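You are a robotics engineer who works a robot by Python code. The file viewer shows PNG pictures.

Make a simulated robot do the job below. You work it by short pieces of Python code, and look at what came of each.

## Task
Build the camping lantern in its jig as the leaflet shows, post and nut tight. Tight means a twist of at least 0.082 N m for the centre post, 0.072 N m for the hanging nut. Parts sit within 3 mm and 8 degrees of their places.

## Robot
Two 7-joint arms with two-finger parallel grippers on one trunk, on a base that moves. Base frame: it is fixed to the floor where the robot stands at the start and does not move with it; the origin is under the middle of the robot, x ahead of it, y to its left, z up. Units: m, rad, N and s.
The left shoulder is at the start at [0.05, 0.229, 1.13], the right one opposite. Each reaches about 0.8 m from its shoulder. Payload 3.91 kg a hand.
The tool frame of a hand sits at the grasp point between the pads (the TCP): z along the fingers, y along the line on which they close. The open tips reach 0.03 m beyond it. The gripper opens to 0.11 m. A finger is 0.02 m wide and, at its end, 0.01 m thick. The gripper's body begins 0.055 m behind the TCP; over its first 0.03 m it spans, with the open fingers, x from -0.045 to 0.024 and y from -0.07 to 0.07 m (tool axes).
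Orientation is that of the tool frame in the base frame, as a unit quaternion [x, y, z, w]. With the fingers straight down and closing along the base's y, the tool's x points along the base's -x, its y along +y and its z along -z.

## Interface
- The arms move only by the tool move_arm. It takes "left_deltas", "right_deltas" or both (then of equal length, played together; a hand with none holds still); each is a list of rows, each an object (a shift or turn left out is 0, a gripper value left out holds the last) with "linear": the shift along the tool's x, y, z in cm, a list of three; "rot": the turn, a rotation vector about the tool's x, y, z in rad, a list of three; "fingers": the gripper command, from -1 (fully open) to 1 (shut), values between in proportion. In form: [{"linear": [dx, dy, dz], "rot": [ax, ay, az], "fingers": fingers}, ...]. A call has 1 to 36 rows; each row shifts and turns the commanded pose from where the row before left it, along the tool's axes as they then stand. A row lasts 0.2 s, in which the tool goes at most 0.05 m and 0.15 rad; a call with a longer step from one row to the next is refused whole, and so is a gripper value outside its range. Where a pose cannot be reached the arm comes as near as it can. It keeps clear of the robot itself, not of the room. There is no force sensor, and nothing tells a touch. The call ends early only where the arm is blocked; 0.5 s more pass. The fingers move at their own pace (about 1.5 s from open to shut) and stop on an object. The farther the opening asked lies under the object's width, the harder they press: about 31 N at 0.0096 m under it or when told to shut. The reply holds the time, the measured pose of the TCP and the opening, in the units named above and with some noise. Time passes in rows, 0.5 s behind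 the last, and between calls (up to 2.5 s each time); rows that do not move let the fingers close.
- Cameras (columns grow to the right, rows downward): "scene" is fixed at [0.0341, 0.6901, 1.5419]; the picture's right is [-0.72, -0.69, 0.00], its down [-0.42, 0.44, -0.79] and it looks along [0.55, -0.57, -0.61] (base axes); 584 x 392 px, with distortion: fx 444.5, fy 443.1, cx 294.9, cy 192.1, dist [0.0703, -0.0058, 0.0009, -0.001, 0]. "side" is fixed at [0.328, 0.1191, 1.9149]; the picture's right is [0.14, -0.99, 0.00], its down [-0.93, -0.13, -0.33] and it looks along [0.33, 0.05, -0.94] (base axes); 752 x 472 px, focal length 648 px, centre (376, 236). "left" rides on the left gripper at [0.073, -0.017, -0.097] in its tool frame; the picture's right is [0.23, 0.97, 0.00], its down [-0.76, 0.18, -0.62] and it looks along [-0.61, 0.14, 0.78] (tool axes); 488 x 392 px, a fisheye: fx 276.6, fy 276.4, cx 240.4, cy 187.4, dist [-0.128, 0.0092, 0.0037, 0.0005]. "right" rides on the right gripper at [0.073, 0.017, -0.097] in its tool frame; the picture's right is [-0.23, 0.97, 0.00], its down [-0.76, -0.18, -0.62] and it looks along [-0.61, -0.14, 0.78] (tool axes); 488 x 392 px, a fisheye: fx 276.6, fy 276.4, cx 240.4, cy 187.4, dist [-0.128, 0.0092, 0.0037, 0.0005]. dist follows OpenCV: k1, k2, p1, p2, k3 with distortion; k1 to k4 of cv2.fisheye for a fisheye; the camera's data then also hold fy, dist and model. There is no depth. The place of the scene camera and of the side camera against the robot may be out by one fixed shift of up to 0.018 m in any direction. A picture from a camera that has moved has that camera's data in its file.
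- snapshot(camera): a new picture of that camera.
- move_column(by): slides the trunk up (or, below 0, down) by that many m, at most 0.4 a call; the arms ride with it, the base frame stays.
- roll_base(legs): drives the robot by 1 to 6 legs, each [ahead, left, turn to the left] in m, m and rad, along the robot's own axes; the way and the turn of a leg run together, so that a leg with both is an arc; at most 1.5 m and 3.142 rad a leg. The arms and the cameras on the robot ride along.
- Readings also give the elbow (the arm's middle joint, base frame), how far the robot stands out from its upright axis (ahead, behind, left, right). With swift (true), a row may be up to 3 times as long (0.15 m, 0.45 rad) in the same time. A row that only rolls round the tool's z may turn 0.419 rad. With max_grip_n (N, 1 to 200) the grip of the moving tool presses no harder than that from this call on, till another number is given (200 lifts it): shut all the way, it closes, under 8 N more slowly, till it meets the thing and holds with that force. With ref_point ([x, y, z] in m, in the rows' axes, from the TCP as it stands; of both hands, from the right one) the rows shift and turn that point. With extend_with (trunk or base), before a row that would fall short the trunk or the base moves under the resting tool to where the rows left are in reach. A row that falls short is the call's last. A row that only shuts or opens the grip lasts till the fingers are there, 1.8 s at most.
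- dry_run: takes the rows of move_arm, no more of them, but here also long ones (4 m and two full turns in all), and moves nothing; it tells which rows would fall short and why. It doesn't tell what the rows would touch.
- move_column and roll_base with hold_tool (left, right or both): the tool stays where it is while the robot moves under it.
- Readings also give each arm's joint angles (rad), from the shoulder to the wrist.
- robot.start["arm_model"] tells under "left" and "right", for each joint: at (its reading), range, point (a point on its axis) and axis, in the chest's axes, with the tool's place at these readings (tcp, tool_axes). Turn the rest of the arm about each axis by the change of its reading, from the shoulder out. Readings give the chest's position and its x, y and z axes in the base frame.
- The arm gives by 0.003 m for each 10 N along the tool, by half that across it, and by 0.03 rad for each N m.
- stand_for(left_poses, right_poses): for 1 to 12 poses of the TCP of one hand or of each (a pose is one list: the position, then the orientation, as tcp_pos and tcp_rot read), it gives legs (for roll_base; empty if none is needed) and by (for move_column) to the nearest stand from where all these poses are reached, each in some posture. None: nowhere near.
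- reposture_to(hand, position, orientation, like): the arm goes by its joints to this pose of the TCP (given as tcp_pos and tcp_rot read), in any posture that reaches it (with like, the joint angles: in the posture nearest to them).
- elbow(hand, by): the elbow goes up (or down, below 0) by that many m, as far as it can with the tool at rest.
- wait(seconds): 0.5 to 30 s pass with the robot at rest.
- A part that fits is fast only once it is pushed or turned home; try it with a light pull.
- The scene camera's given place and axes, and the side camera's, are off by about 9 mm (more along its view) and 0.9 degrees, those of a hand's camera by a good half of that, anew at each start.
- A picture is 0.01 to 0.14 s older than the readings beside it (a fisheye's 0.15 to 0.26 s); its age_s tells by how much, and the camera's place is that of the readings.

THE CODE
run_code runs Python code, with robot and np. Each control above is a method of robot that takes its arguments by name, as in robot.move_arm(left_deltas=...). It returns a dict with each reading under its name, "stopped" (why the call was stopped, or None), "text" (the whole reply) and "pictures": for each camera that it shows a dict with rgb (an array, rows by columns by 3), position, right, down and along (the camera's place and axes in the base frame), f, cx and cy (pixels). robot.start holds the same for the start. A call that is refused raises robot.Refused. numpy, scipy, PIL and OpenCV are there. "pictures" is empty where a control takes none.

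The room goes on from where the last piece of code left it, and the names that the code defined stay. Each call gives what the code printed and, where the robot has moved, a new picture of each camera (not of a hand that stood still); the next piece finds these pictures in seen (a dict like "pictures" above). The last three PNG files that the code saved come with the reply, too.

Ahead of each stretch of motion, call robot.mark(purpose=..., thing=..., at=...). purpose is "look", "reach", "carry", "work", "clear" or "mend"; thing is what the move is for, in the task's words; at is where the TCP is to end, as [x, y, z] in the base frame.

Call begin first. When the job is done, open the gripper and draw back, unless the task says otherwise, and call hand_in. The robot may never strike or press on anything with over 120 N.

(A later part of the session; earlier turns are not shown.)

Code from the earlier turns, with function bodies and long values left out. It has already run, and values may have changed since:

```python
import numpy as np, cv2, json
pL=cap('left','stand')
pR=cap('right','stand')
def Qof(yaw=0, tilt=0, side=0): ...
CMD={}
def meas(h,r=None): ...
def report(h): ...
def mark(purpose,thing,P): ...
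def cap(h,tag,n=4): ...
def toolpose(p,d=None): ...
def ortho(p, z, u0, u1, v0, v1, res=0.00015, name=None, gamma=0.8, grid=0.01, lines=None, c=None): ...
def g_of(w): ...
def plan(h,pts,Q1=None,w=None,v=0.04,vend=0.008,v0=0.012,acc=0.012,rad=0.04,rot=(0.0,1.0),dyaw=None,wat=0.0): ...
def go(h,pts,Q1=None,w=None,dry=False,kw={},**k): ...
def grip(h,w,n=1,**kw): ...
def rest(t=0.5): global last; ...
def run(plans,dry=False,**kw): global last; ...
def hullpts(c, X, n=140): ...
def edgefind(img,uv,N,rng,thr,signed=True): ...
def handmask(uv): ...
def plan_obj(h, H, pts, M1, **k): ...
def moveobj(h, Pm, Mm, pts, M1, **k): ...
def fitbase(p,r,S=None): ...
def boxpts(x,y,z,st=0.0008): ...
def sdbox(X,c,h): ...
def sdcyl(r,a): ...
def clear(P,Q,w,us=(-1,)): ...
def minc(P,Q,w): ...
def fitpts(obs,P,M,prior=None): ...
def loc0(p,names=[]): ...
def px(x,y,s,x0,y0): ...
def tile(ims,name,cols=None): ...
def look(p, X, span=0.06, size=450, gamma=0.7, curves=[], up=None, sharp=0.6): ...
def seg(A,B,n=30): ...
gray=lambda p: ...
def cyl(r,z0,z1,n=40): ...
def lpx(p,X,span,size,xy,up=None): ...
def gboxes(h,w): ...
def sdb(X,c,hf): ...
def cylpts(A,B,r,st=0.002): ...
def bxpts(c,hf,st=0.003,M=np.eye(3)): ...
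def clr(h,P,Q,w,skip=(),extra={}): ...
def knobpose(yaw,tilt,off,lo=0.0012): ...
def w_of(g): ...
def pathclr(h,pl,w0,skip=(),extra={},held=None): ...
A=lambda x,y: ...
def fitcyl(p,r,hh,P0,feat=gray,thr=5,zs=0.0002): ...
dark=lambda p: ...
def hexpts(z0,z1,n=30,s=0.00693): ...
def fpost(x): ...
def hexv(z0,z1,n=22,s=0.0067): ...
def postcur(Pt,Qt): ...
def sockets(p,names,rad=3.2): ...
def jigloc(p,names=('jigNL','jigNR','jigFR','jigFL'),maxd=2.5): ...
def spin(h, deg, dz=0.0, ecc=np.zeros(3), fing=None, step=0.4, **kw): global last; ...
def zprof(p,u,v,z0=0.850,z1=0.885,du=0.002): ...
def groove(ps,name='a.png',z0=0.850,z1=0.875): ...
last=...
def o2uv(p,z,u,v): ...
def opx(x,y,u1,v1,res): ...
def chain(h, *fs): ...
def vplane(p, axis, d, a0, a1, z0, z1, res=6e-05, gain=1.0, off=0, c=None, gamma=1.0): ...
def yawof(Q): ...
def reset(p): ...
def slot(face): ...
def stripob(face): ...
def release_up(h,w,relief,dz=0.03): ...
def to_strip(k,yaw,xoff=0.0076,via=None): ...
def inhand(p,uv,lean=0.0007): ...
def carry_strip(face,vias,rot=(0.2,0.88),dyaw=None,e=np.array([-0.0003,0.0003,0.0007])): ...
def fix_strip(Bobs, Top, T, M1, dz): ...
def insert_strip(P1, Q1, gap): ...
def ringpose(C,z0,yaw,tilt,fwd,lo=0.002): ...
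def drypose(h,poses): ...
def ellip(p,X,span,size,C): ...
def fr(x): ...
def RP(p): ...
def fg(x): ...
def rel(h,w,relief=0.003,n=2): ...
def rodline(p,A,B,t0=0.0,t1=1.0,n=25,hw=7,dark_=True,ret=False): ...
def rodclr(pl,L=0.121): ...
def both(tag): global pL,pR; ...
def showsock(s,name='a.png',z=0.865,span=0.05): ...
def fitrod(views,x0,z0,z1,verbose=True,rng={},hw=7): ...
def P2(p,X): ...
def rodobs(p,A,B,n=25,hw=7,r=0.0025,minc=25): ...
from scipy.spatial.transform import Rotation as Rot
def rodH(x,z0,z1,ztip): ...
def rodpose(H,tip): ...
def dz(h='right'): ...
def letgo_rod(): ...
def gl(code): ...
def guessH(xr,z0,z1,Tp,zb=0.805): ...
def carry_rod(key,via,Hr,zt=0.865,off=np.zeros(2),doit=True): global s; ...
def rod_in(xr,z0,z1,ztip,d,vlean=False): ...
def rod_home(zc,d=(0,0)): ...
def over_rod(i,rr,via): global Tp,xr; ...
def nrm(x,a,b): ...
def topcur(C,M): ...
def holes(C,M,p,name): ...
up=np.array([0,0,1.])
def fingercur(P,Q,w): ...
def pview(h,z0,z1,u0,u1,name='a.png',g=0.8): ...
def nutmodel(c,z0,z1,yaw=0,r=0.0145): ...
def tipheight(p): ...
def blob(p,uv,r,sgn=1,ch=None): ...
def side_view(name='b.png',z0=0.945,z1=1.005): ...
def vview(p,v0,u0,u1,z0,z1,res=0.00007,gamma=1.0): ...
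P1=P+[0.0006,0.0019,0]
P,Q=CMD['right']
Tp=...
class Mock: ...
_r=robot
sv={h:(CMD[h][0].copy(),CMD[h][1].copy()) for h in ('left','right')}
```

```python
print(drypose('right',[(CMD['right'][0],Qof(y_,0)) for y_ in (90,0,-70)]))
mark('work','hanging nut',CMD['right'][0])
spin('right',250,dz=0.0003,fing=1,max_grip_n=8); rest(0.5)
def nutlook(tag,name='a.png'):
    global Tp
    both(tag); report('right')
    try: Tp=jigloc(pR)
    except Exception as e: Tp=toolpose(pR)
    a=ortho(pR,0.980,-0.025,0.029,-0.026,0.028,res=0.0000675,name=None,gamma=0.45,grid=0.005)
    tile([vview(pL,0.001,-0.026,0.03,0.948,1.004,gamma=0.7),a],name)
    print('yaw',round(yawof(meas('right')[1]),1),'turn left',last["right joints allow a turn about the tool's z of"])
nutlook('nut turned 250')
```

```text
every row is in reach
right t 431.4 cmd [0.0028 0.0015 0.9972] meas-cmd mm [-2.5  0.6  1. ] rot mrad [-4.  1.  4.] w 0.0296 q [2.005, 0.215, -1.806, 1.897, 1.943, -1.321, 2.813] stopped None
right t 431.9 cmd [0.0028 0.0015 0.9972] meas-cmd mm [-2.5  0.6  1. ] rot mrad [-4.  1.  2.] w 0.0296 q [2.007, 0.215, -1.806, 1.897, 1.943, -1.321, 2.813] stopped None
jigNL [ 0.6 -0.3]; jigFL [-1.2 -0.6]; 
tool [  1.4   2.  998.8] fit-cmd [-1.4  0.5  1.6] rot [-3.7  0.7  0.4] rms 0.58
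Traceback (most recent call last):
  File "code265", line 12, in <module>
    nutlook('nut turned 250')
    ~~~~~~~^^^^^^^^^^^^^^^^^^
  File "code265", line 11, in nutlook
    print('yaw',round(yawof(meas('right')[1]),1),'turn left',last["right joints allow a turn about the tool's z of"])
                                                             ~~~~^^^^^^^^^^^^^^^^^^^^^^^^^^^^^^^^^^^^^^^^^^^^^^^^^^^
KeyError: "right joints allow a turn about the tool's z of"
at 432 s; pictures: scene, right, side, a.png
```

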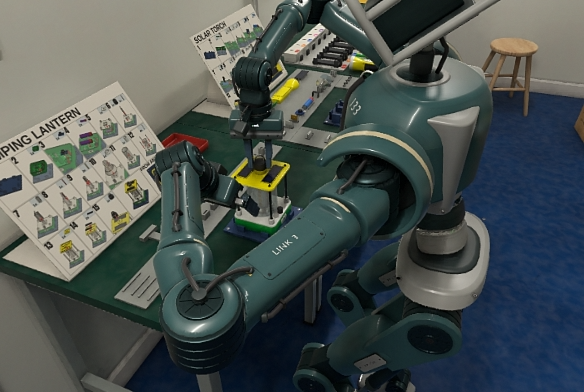

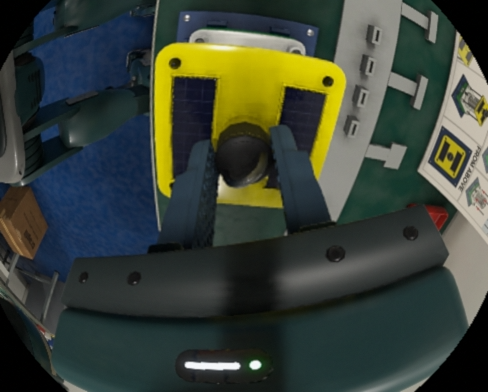

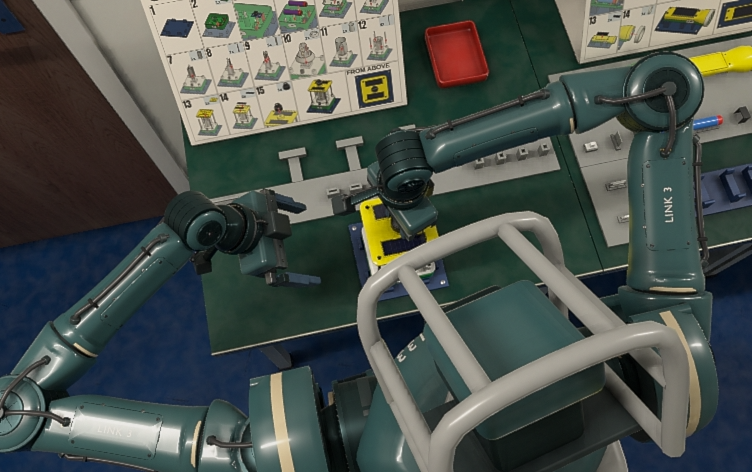

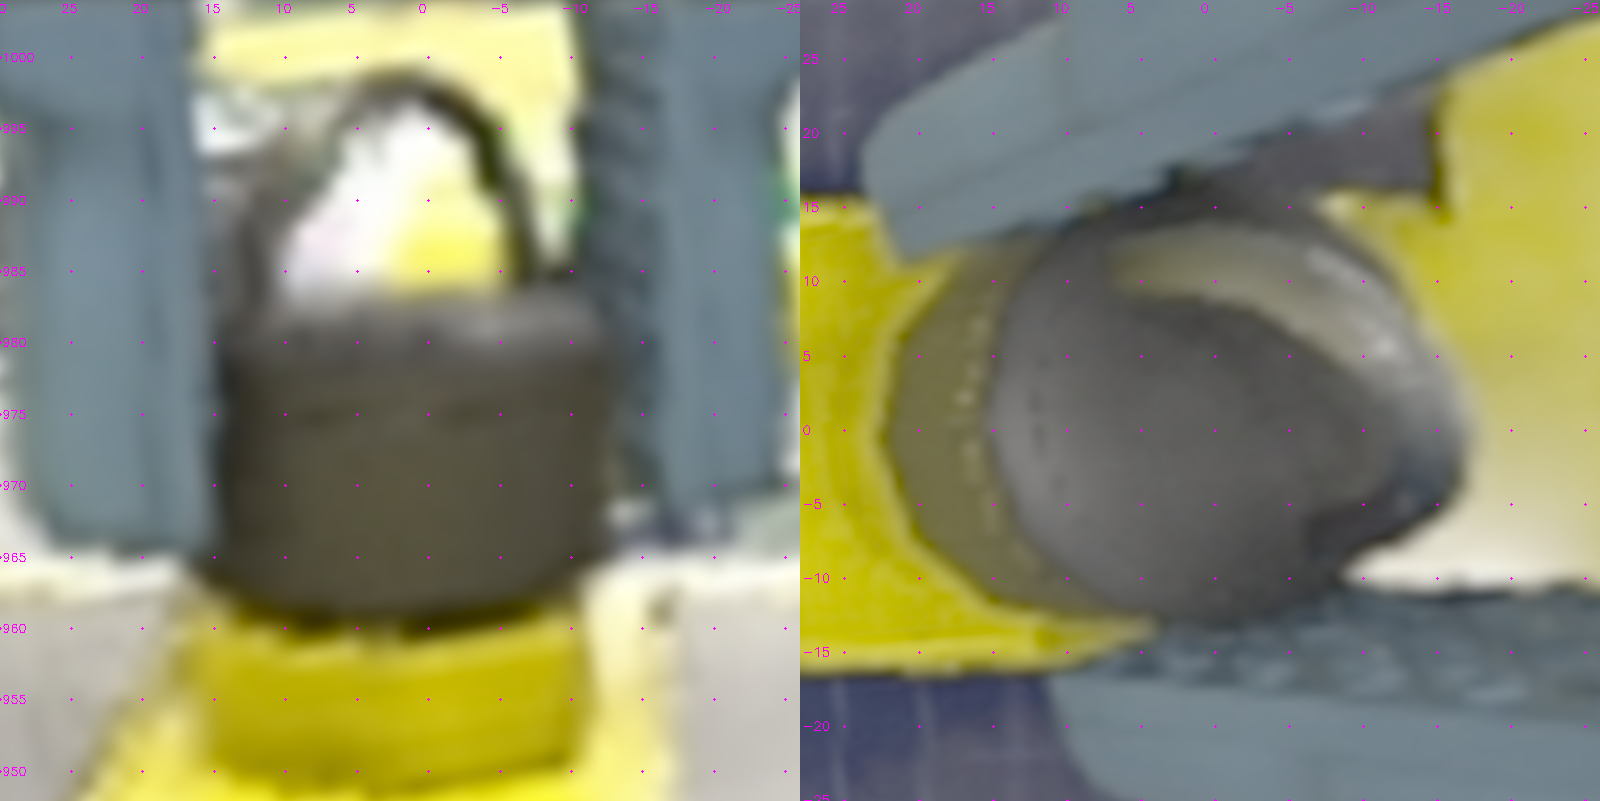

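```python
def nutlook(tag,name='a.png'):
    global Tp
    both(tag); report('right')
    try: Tp=jigloc(pR)
    except Exception as e: Tp=toolpose(pR)
    a=ortho(pR,0.980,-0.025,0.029,-0.026,0.028,res=0.0000675,name=None,gamma=0.45,grid=0.005)
    tile([vview(pL,0.001,-0.026,0.03,0.948,1.004,gamma=0.7),a],name)
    print('yaw',round(yawof(meas('right')[1]),1))
r_=drypose('right',[(CMD['right'][0],Qof(y_,0)) for y_ in (30,130,230,260)]); print(r_)
BACK=330 if 'every row' in r_ else 300
def regrip(back,F=8,shift=(0,0,0)):
    P,Q=CMD['right']
    run({'right':([(P+np.array(shift),Q)],[g_of(0.041)])})
    spin('right',-back,fing=g_of(0.041))
    grip('right',0,max_grip_n=F)
regrip(BACK,shift=(0.0005,-0.0005,0.0))
both('regrip'); a0=ortho(pR,0.980,-0.025,0.029,-0.026,0.028,res=0.0000675,name=None,gamma=0.45,grid=0.005); v0_=vview(pL,0.001,-0.026,0.03,0.948,1.004,gamma=0.7)
tile([v0_,a0],'b.png')
if 0.028<last['right_width']<0.032:
    spin('right',BACK,dz=0.0007,fing=1,max_grip_n=8); rest(0.5)
    nutlook('nut turned 580')
```

```text
every row is in reach
right t 432.5 cmd [0.0033 0.001  0.9972] meas-cmd mm [ 0.2  0.5 -2.5] rot mrad [-4.  1.  2.] w 0.041 q [2.002, 0.218, -1.812, 1.899, 1.937, -1.319, 2.812] stopped None
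right t 436.1 cmd [0.0033 0.001  0.9972] meas-cmd mm [-0.2  0.7 -1.6] rot mrad [-2. -4.  7.] w 0.041 q [1.641, 0.244, -1.463, 1.904, 1.672, -1.669, -2.868] stopped None
right t 437.2 cmd [0.0033 0.001  0.9972] meas-cmd mm [-0.6  1.1 -1.3] rot mrad [-2. -1.  2.] w 0.0301 q [1.641, 0.243, -1.463, 1.902, 1.676, -1.67, -2.861] stopped None
right t 441.4 cmd [0.0033 0.001  0.9965] meas-cmd mm [-0.2  0.9 -1. ] rot mrad [-4.  1.  8.] w 0.0301 q [2.002, 0.22, -1.813, 1.901, 1.936, -1.318, 2.806] stopped None
right t 441.9 cmd [0.0033 0.001  0.9965] meas-cmd mm [-0.2  1.  -1. ] rot mrad [-4.  1.  8.] w 0.0301 q [2.002, 0.218, -1.812, 1.901, 1.936, -1.318, 2.806] stopped None
jigNL [ 0.9 -0.6]; jigFL [-0.6 -1.1]; 
tool [  3.2   0.6 996.7] fit-cmd [-0.1 -0.4  0.2] rot [-4.2  1.1  6.8] rms 0.48
yaw -69.5
at 442 s; pictures: scene, right, side, b.png, a.png
```

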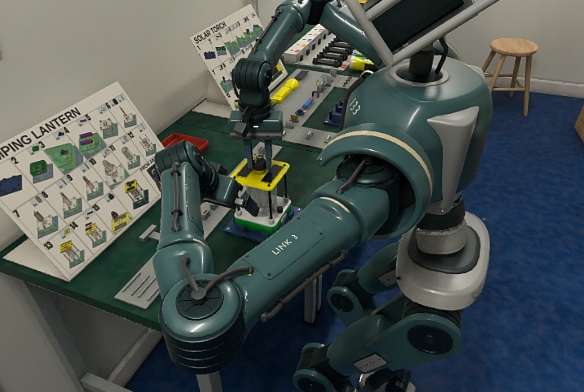

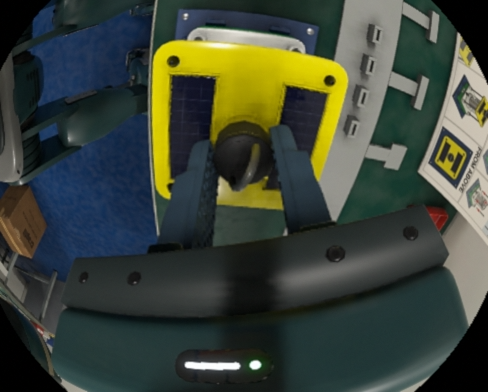

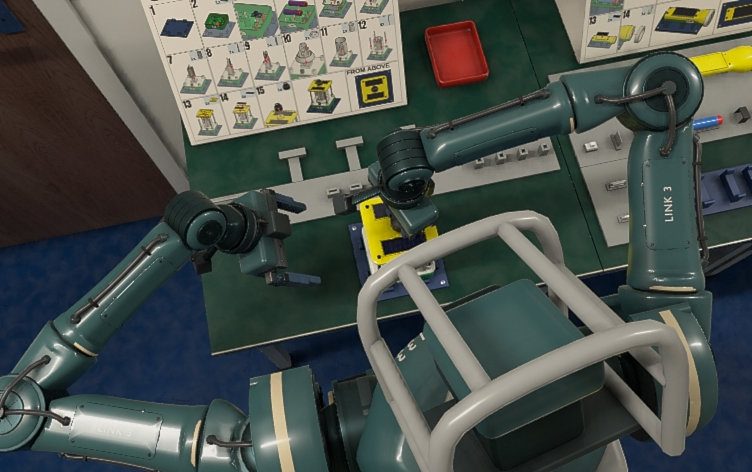

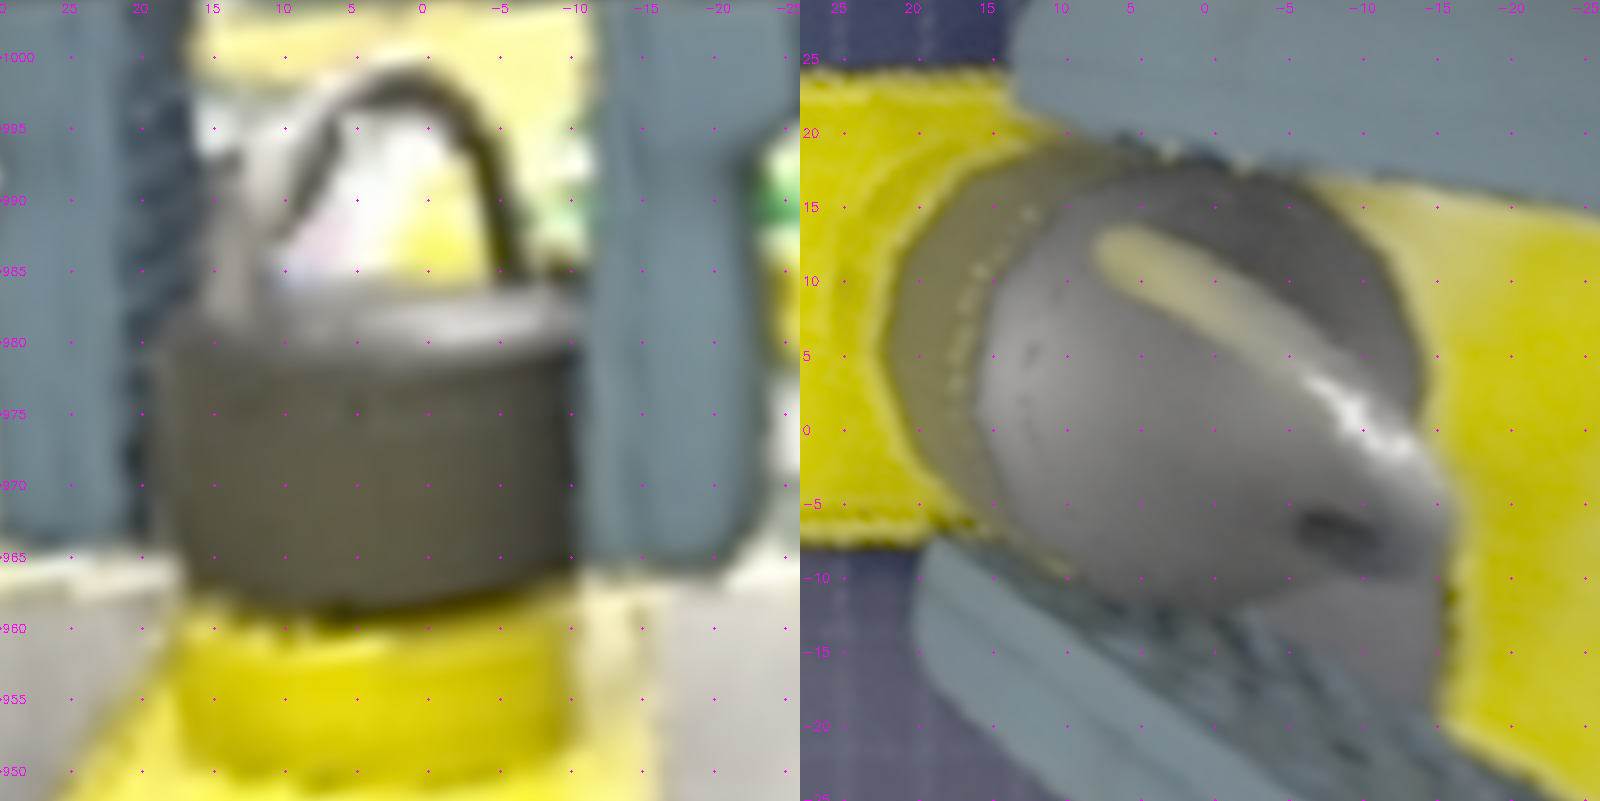

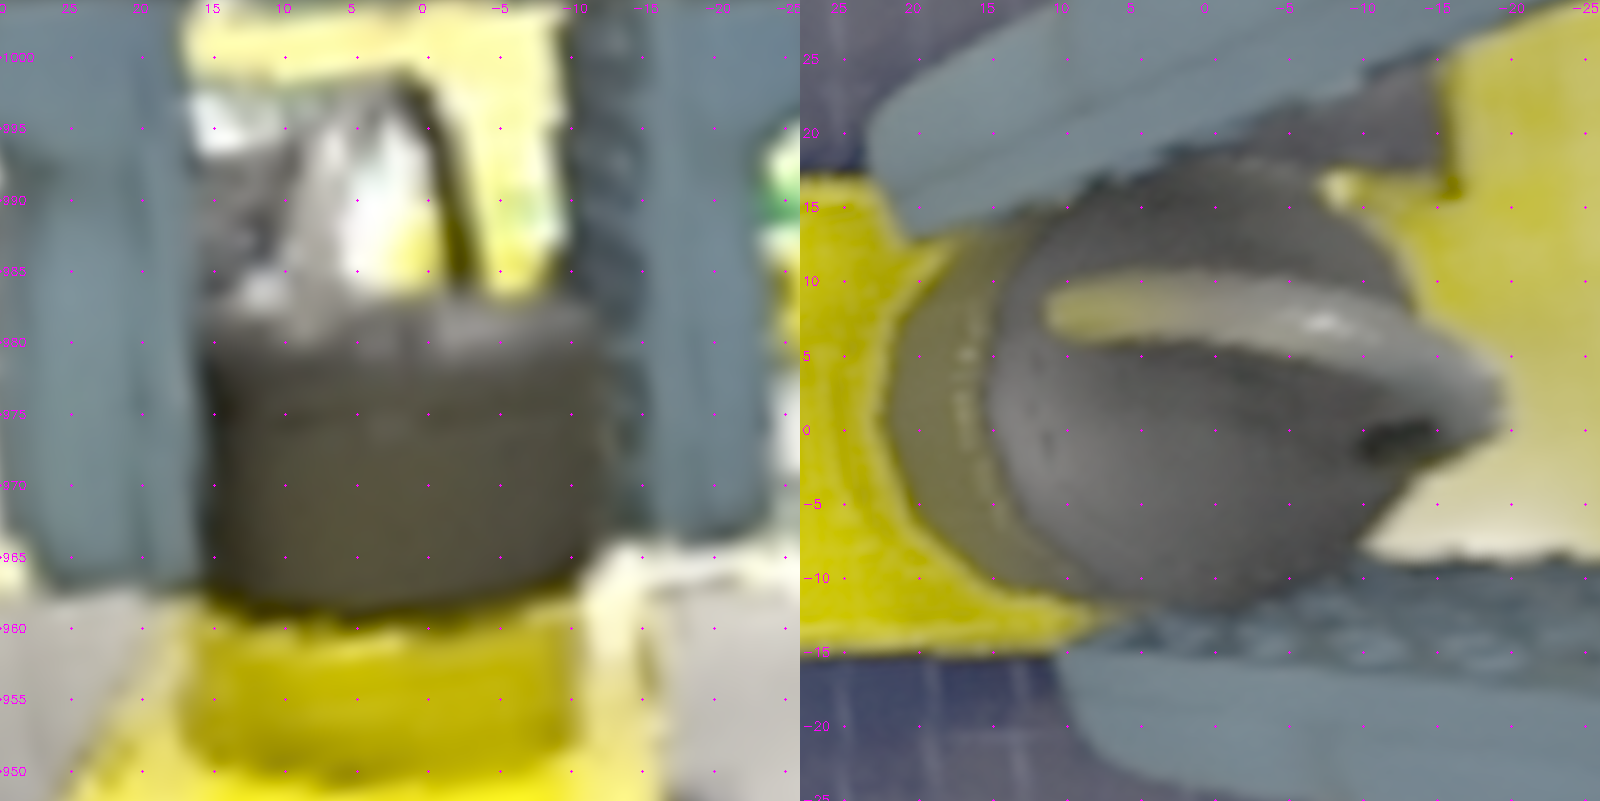

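```python
v1_=vview(pL,0.001,-0.026,0.03,0.948,1.004,gamma=0.7)
def prof(v,u0=-0.004,u1=0.011):
    x0,x1=int((0.03-u1)/0.00007),int((0.03-u0)/0.00007); zs=1.004-np.arange(v.shape[0])*0.00007
    g=np.median(v[:,x0:x1].astype(float),1); return zs,g
for v in (v0_,v1_):
    zs,g=prof(v); m=(zs<0.9655)&(zs>0.956)
    print(np.round(zs[m][::7]*1000,1)); print(np.round(g[m][::7,0]))
    m=(zs<0.987)&(zs>0.973); print(np.round(zs[m][::7]*1000,1)); print(np.round(g[m][::7,2]))
```

```text
[965.4 964.9 964.4 964.  963.5 963.  962.5 962.  961.5 961.  960.5 960.  959.6 959.1 958.6 958.1 957.6 957.1 956.6 956.1]
[ 92.  92.  91.  91.  90.  90.  85.  79.  74.  86. 107. 136. 171. 198. 212. 222. 224. 224. 224. 223.]
[987.  986.5 986.  985.5 985.  984.5 984.  983.6 983.1 982.6 982.1 981.6 981.1 980.6 980.1 979.6 979.2 978.7 978.2 977.7 977.2 976.7 976.2 975.7
 975.2 974.7 974.3 973.8 973.3]
[180. 190. 194. 188. 178. 160. 153. 151. 155. 156. 165. 170. 164. 153. 141. 128. 114.  99.  88.  81.  77.  75.  73.  76.  78.  80.  79.  78.  77.]
[965.4 964.9 964.4 964.  963.5 963.  962.5 962.  961.5 961.  960.5 960.  959.6 959.1 958.6 958.1 957.6 957.1 956.6 956.1]
[ 85.  84.  83.  83.  82.  82.  79.  74.  72.  78. 101. 131. 157. 185. 198. 199. 199. 198. 195. 194.]
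[987.  986.5 986.  985.5 985.  984.5 984.  983.6 983.1 982.6 982.1 981.6 981.1 980.6 980.1 979.6 979.2 978.7 978.2 977.7 977.2 976.7 976.2 975.7
 975.2 974.7 974.3 973.8 973.3]
[162. 161. 160. 159. 158. 152. 145. 141. 136. 127. 128. 123. 116. 110. 109. 100.  92.  87.  82.  77.  73.  70.  68.  64.  62.  62.  64.  66.  68.]
at 442 s; pictures: none, as the robot has not moved
```

```python
pL_prev=dict(pL)
def stroke(deg,press,adv,F):
    """CW stroke; press (m) is put on at the start, adv (m) is spread over the stroke"""
    spin('right',deg/2,dz=0,fing=1,max_grip_n=F) if False else None
    tot=np.radians(deg); n=int(np.ceil((tot-3*0.14)/0.4)); a=(tot-3*0.14)/n
    rows=[{'linear':[0,0,press*100],'fingers':1.0},{'rot':[0,0,0.14],'linear':[0,0,adv*100/3],'fingers':1.0}]
    for i in range(n):
        rows.append({'rot':[0,0,a],'fingers':1.0})
        if i in (n//3,2*n//3): rows.append({'rot':[0,0,0.14],'linear':[0,0,adv*100/3],'fingers':1.0})
    r=robot.move_arm(right_deltas=rows,max_grip_n=F); last.update(r)
    P,Q=CMD['right']; CMD['right']=(P+Q@np.array([0,0,press+adv]),Q@Rot.from_rotvec([0,0,tot]).as_matrix())
    report('right'); return r
def edgez(p):
    v=vview(p,0.001,-0.026,0.03,0.948,1.004,gamma=0.7); zs,g=prof(v); m=(zs<0.966)&(zs>0.954); z=zs[m]; r=g[m][:,0]
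    i0=np.argmin(r); h=(r[i0]+r[i0:].max())/2; i=i0+np.argmax(r[i0:]>h); return round(z[i]*1000,2)
print('edge',edgez(pL))
regrip(330,F=10,shift=(0,0,0.0005))
both('regrip 2'); print('edge',edgez(pL))
if 0.028<last['right_width']<0.032:
    stroke(330,0.0022,0.0009,10); rest(0.5)
    nutlook('nut turned 910'); print('edge',edgez(pL))
```

```text
edge 959.9
right t 443.4 cmd [0.0033 0.001  0.997 ] meas-cmd mm [-1.  -0.2  0.5] rot mrad [ 0. -8.  8.] w 0.0411 q [2.007, 0.222, -1.81, 1.909, 1.93, -1.314, 2.813] stopped None
right t 447.1 cmd [0.0033 0.001  0.997 ] meas-cmd mm [-0.6  0.2  0.5] rot mrad [-2. -4.  8.] w 0.0411 q [1.642, 0.243, -1.456, 1.902, 1.677, -1.674, -2.866] stopped None
right t 448.3 cmd [0.0033 0.001  0.997 ] meas-cmd mm [-0.3  0.1  0.2] rot mrad [-3.  1.  4.] w 0.0304 q [1.642, 0.243, -1.456, 1.901, 1.679, -1.676, -2.864] stopped None
edge 959.55
right t 452.4 cmd [0.0033 0.001  0.9939] meas-cmd mm [-2.   1.4  2.3] rot mrad [ 0.  3. 10.] w 0.0304 q [1.977, 0.229, -1.785, 1.901, 1.922, -1.34, 2.812] stopped None
right t 452.9 cmd [0.0033 0.001  0.9939] meas-cmd mm [-2.   1.4  2.3] rot mrad [ 0.  3. 10.] w 0.0304 q [1.977, 0.229, -1.785, 1.901, 1.922, -1.34, 2.812] stopped None
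jigNL [-0.  -0.6]; jigFL [-1.3 -1.3]; 
tool [  2.   1. 997.] fit-cmd [-1.3 -0.   3.1] rot [0.4 2.3 8. ] rms 0.46
yaw -69.4
edge 959.2
at 453 s; pictures: scene, side, a.png
```

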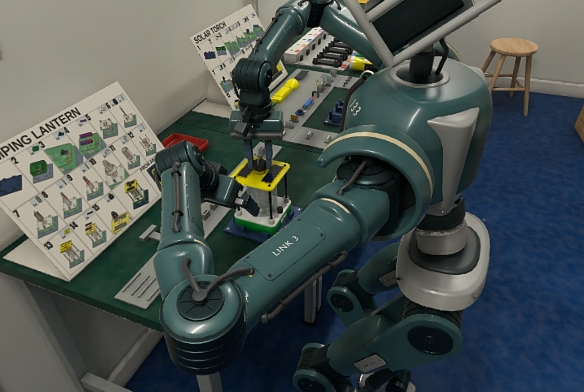

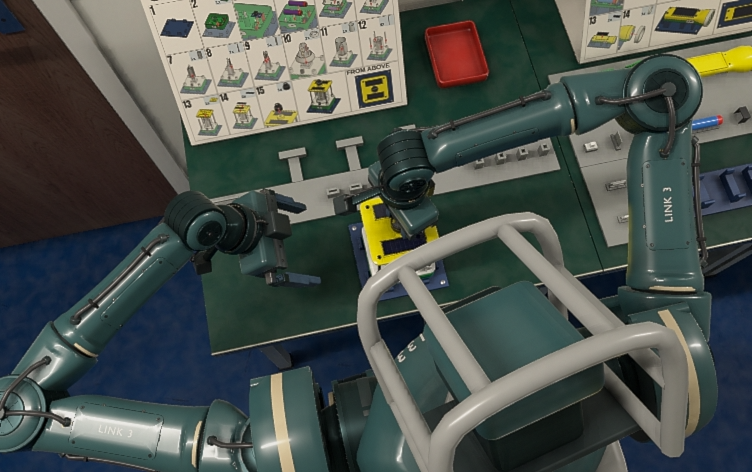

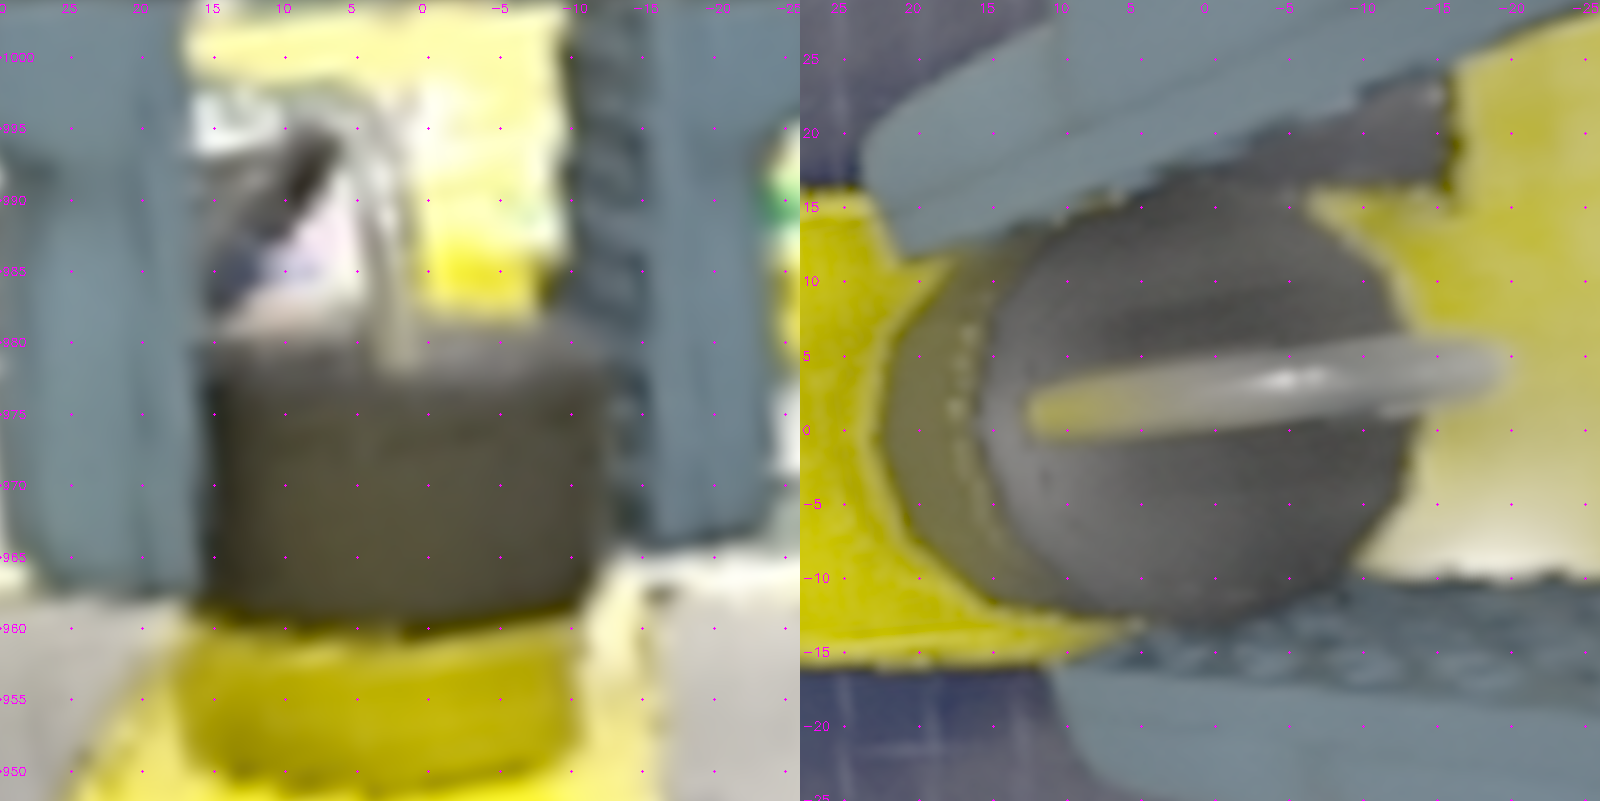

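```python
def loopang(p,z=0.9795):
    return None
regrip(330,F=10,shift=(0,0,0.0022))
both('regrip 3'); print('edge',edgez(pL))
if 0.028<last['right_width']<0.032:
    stroke(330,0.0018,0.0008,10); rest(0.5)
    nutlook('nut turned 1240'); print('edge',edgez(pL))
```

```text
right t 453.6 cmd [0.0033 0.001  0.9961] meas-cmd mm [0.6 1.3 0.5] rot mrad [-1. -4. 10.] w 0.0413 q [1.983, 0.227, -1.784, 1.902, 1.918, -1.342, 2.815] stopped None
right t 457.2 cmd [0.0033 0.001  0.9961] meas-cmd mm [-1.3  2.1  0.1] rot mrad [-3. -6. 11.] w 0.0413 q [1.628, 0.241, -1.459, 1.908, 1.658, -1.674, -2.864] stopped None
right t 458.5 cmd [0.0033 0.001  0.9961] meas-cmd mm [-1.9  0.5  1.1] rot mrad [-0. -7.  7.] w 0.0304 q [1.627, 0.243, -1.459, 1.909, 1.658, -1.674, -2.859] stopped None
edge 959.55
right t 462.6 cmd [0.0033 0.001  0.9935] meas-cmd mm [-1.9 -0.  -1.6] rot mrad [-6. -3. 10.] w 0.0303 q [1.878, 0.236, -1.714, 1.908, 1.831, -1.419, 2.852] stopped None
right t 463.2 cmd [0.0033 0.001  0.9935] meas-cmd mm [-2.  -0.6 -1.7] rot mrad [-4. -4.  8.] w 0.0302 q [1.876, 0.239, -1.714, 1.911, 1.829, -1.417, 2.854] stopped None
jigNL [ 1.6 -0.5]; jigFL [-0.4 -0.5]; 
tool [  2.   -0.2 993.8] fit-cmd [-1.3 -1.2  0.3] rot [-5.2 -3.5  7.6] rms 0.62
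yaw -69.5
edge 958.71
at 463 s; pictures: scene, side, a.png
```

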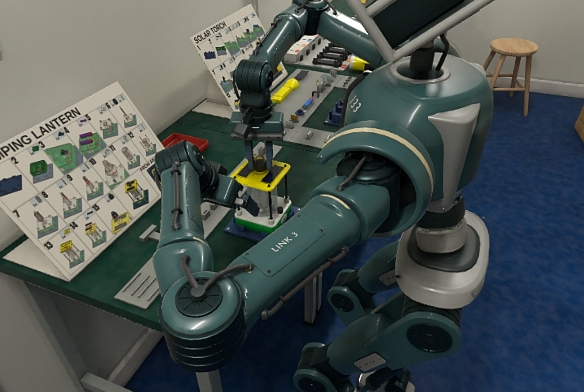

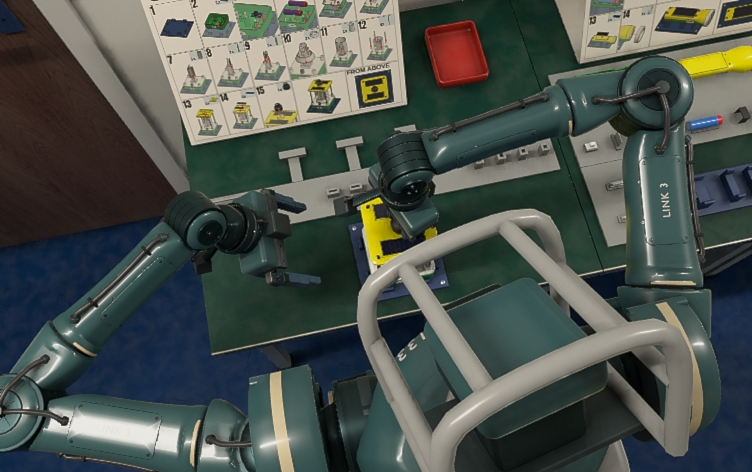

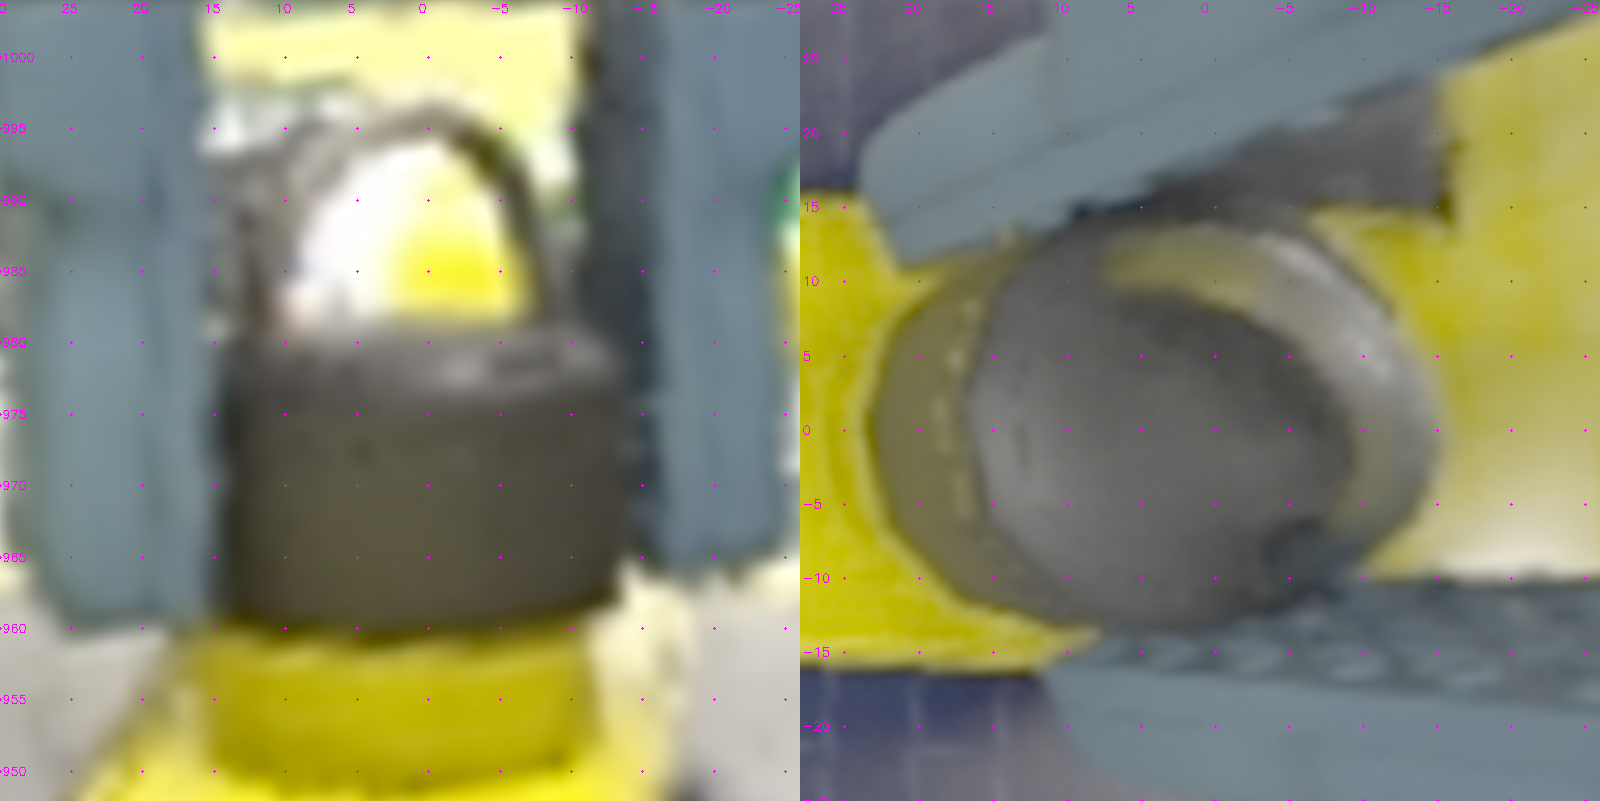

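```python
a_before=ortho(pR,0.978,-0.025,0.029,-0.026,0.028,res=0.0000675,name=None,gamma=0.45,grid=0.005); v_before=vview(pL,0.001,-0.026,0.03,0.948,1.004,gamma=0.7)
regrip(60,F=12,shift=(0,0,0.003))
w0=last['right_width']
spin('right',30,dz=0.0,fing=1,step=0.15,max_grip_n=12); w1=last['right_width']
spin('right',20,dz=0.0,fing=1,step=0.15,max_grip_n=12); w2=last['right_width']
print(w0,w1,w2); rest(0.5)
both('nut nipped')
try: jigloc(pR)
except Exception as e: print(e)
tile([v_before,a_before,vview(pL,0.001,-0.026,0.03,0.948,1.004,gamma=0.7),ortho(pR,0.978,-0.025,0.029,-0.026,0.028,res=0.0000675,name=None,gamma=0.45,grid=0.005)],'a.png',2)
```

```text
right t 463.8 cmd [0.0033 0.001  0.9965] meas-cmd mm [-0.8  0.3 -0.4] rot mrad [-4. -4.  8.] w 0.0413 q [1.881, 0.239, -1.709, 1.906, 1.834, -1.422, 2.85] stopped None
right t 465.0 cmd [0.0033 0.001  0.9965] meas-cmd mm [-1.7  1.4 -2. ] rot mrad [ 3. -5. 10.] w 0.0413 q [1.803, 0.248, -1.63, 1.909, 1.777, -1.492, 1.824] stopped None
right t 466.0 cmd [0.0033 0.001  0.9965] meas-cmd mm [-1.5  0.8 -1.9] rot mrad [ 3. -3. 10.] w 0.0302 q [1.803, 0.25, -1.63, 1.909, 1.778, -1.494, 1.82] stopped None
right t 467.3 cmd [0.0033 0.001  0.9965] meas-cmd mm [-1.   0.9 -0.7] rot mrad [-2.  1.  5.] w 0.0303 q [1.848, 0.243, -1.669, 1.902, 1.817, -1.459, 2.337] stopped None
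right t 468.4 cmd [0.0033 0.001  0.9965] meas-cmd mm [-1.3  0.9 -0.6] rot mrad [-7. -2.  8.] w 0.0303 q [1.878, 0.236, -1.698, 1.902, 1.836, -1.435, 2.679] stopped None
0.0302 0.0303 0.0303
jigNL [ 1.2 -0.2]; jigFL [-0.5 -0.6]; 
tool [  2.2   0.5 997. ] fit-cmd [-1.1 -0.5  0.5] rot [-5.  -3.6  7.3] rms 0.51
at 469 s; pictures: scene, right, side, a.png
```

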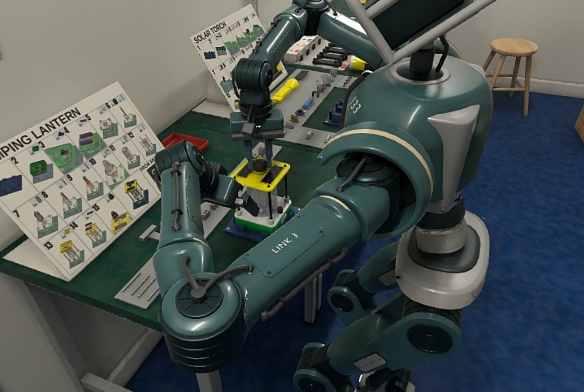

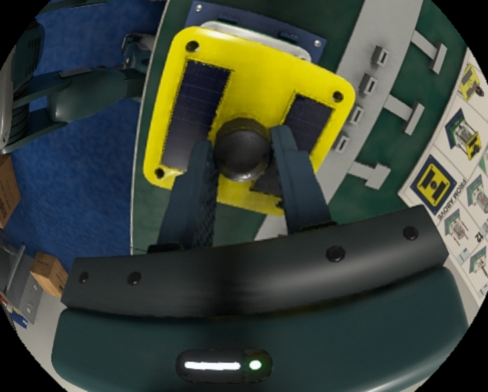

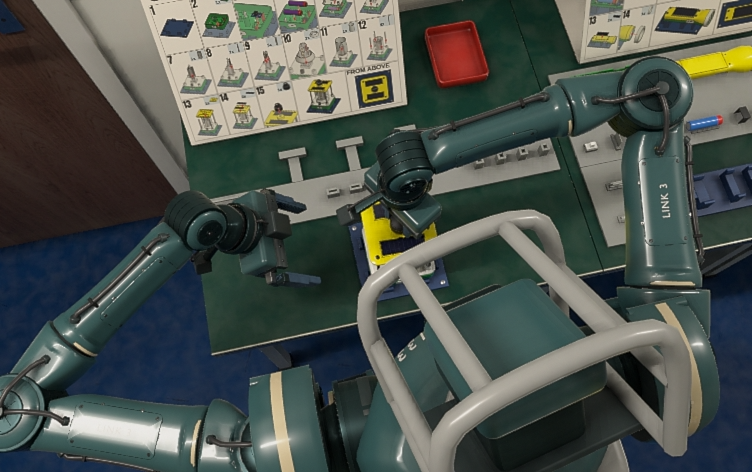

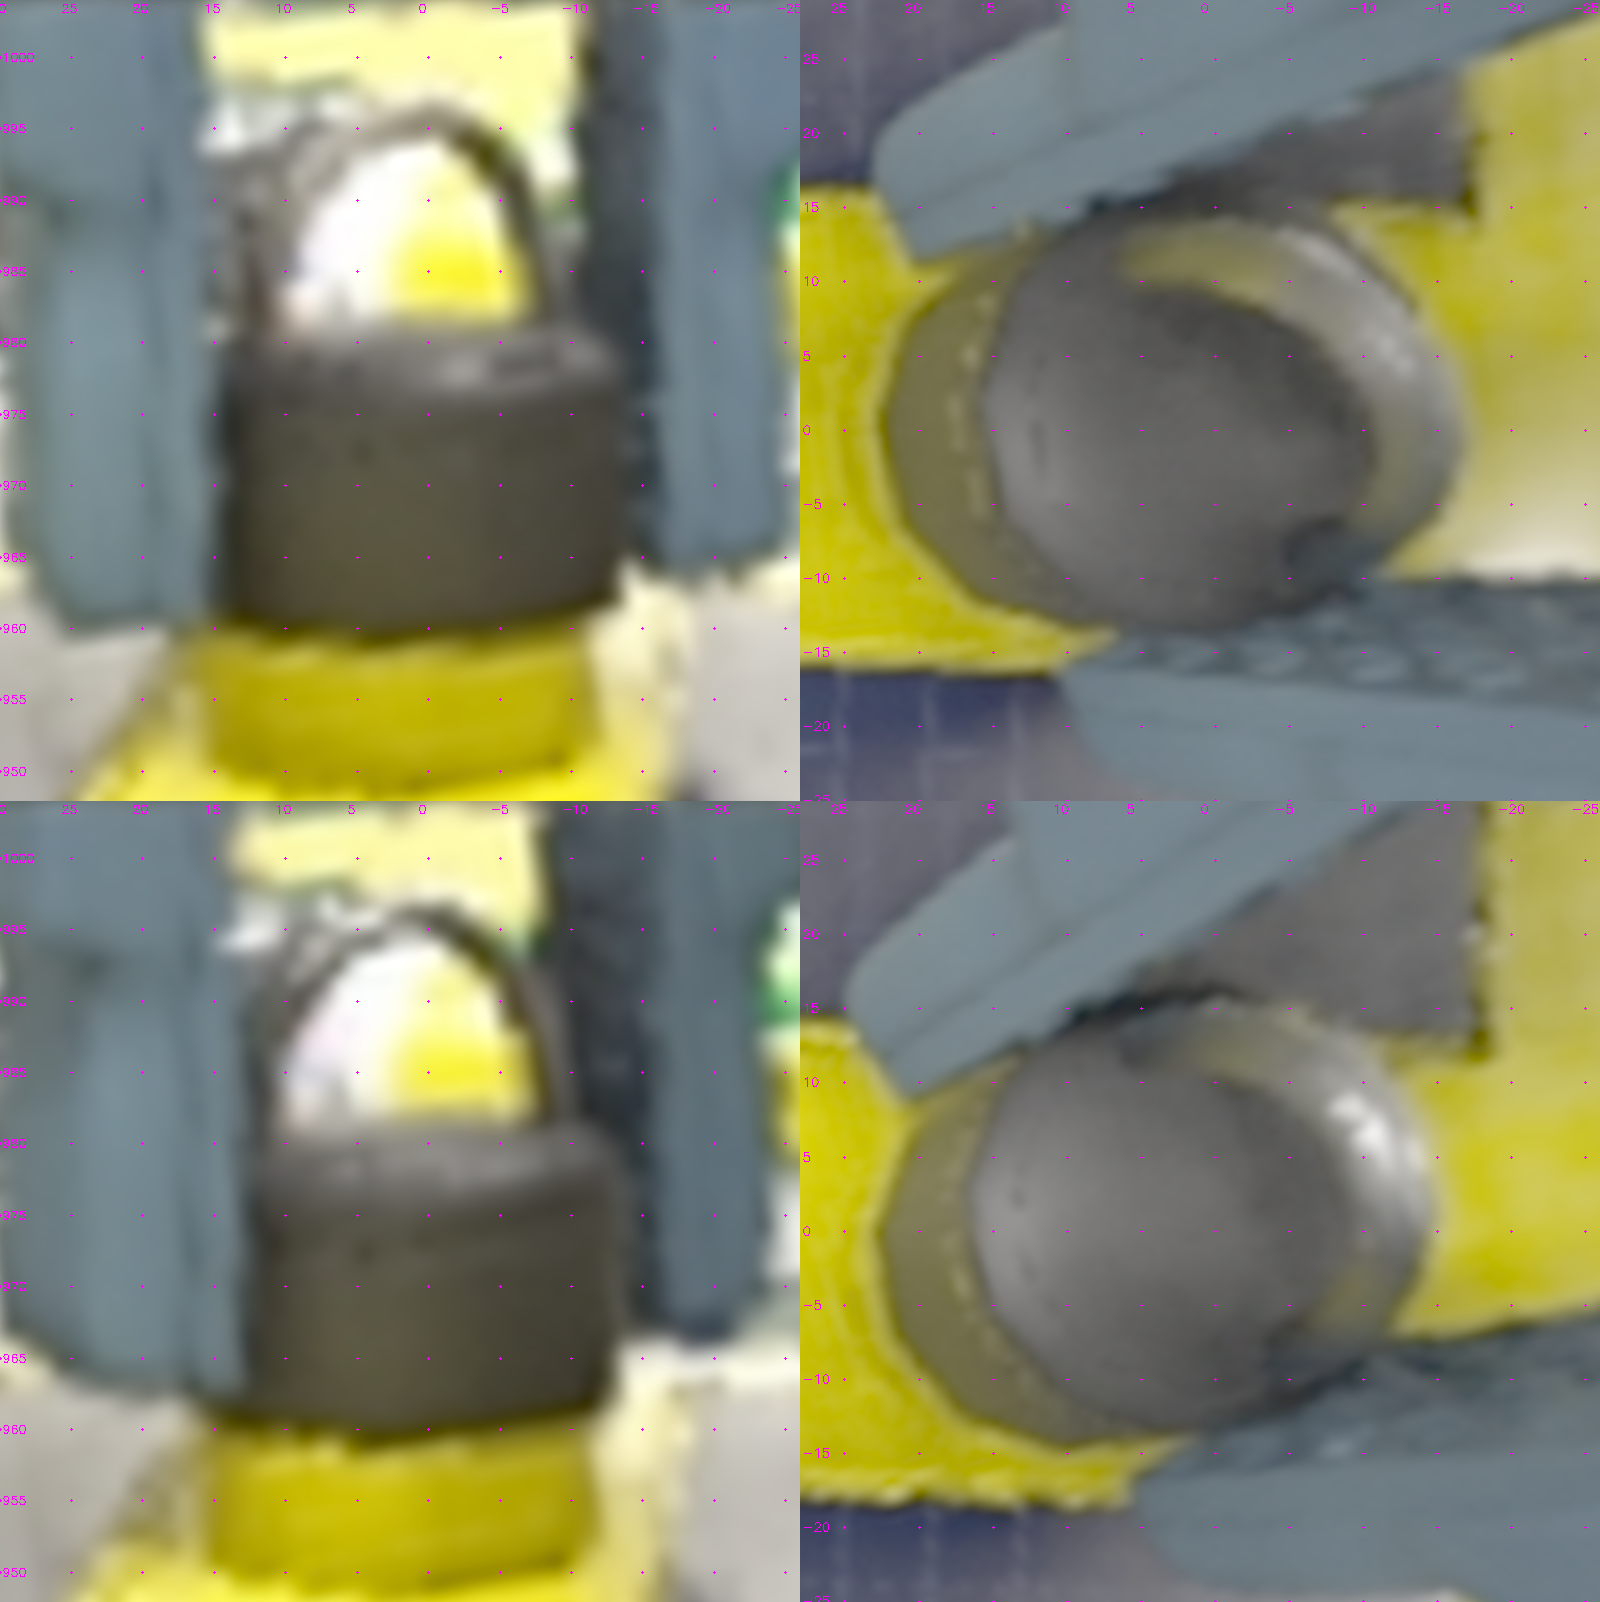

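```python
P,Q=CMD['right']
pl=chain('right',lambda: ([(P,Q)],[g_of(0.046)]), lambda: plan('right',[[P[0],P[1],1.06]],Q,v=0.025,v0=0.006,vend=0.012))
mark('clear','hanging nut',pl[0][-1][0]); run({'right':pl},max_grip_n=200); rest(0.5)
both('final above'); pF=pR
try: Tp=jigloc(pR)
except Exception as e: print(e)
pF2=cap('left','final side'); jigloc(pF2)
tile([ortho(pF,0.9525,-0.065,0.07,-0.067,0.068,res=0.00015,name=None,gamma=0.8,grid=0.01),look(pF2,np.array([0.002,0.0,0.90]),span=0.22,size=900,gamma=1.1,up=up)],'a.png')
tile([ortho(pF,0.8445,-0.09,0.09,-0.0,0.09,res=0.00015,name=None,gamma=0.8,grid=0.01),ortho(pF2,0.8445,-0.09,0.09,-0.0,0.09,res=0.00015,name=None,gamma=1.2,grid=0.01)],'b.png')
```

```text
right t 470.6 cmd [0.0033 0.001  1.06  ] meas-cmd mm [-2.5  1.2 -0.7] rot mrad [-7. -5.  8.] w 0.0462 q [1.965, 0.244, -1.592, 1.848, 1.957, -1.546, 2.644] stopped None
jigNL [0.8 0.1]; jigFL [-0.4 -0.1]; 
tool [   1.6    1.3 1060. ] fit-cmd [-1.7  0.3 -0. ] rot [-5.1 -4.1  7.3] rms 0.37
jigNL [0.2 0.4]; jigNR [-0.1  0.1]; jigFL [-1.7 -0.9]; 
tool [ -1.4 164.9 988.1] fit-cmd [-1.4 -0.1  3.1] rot [ 2.2 -2.8 -1.2] rms 0.59
at 471 s; pictures: scene, right, side, a.png, b.png
```

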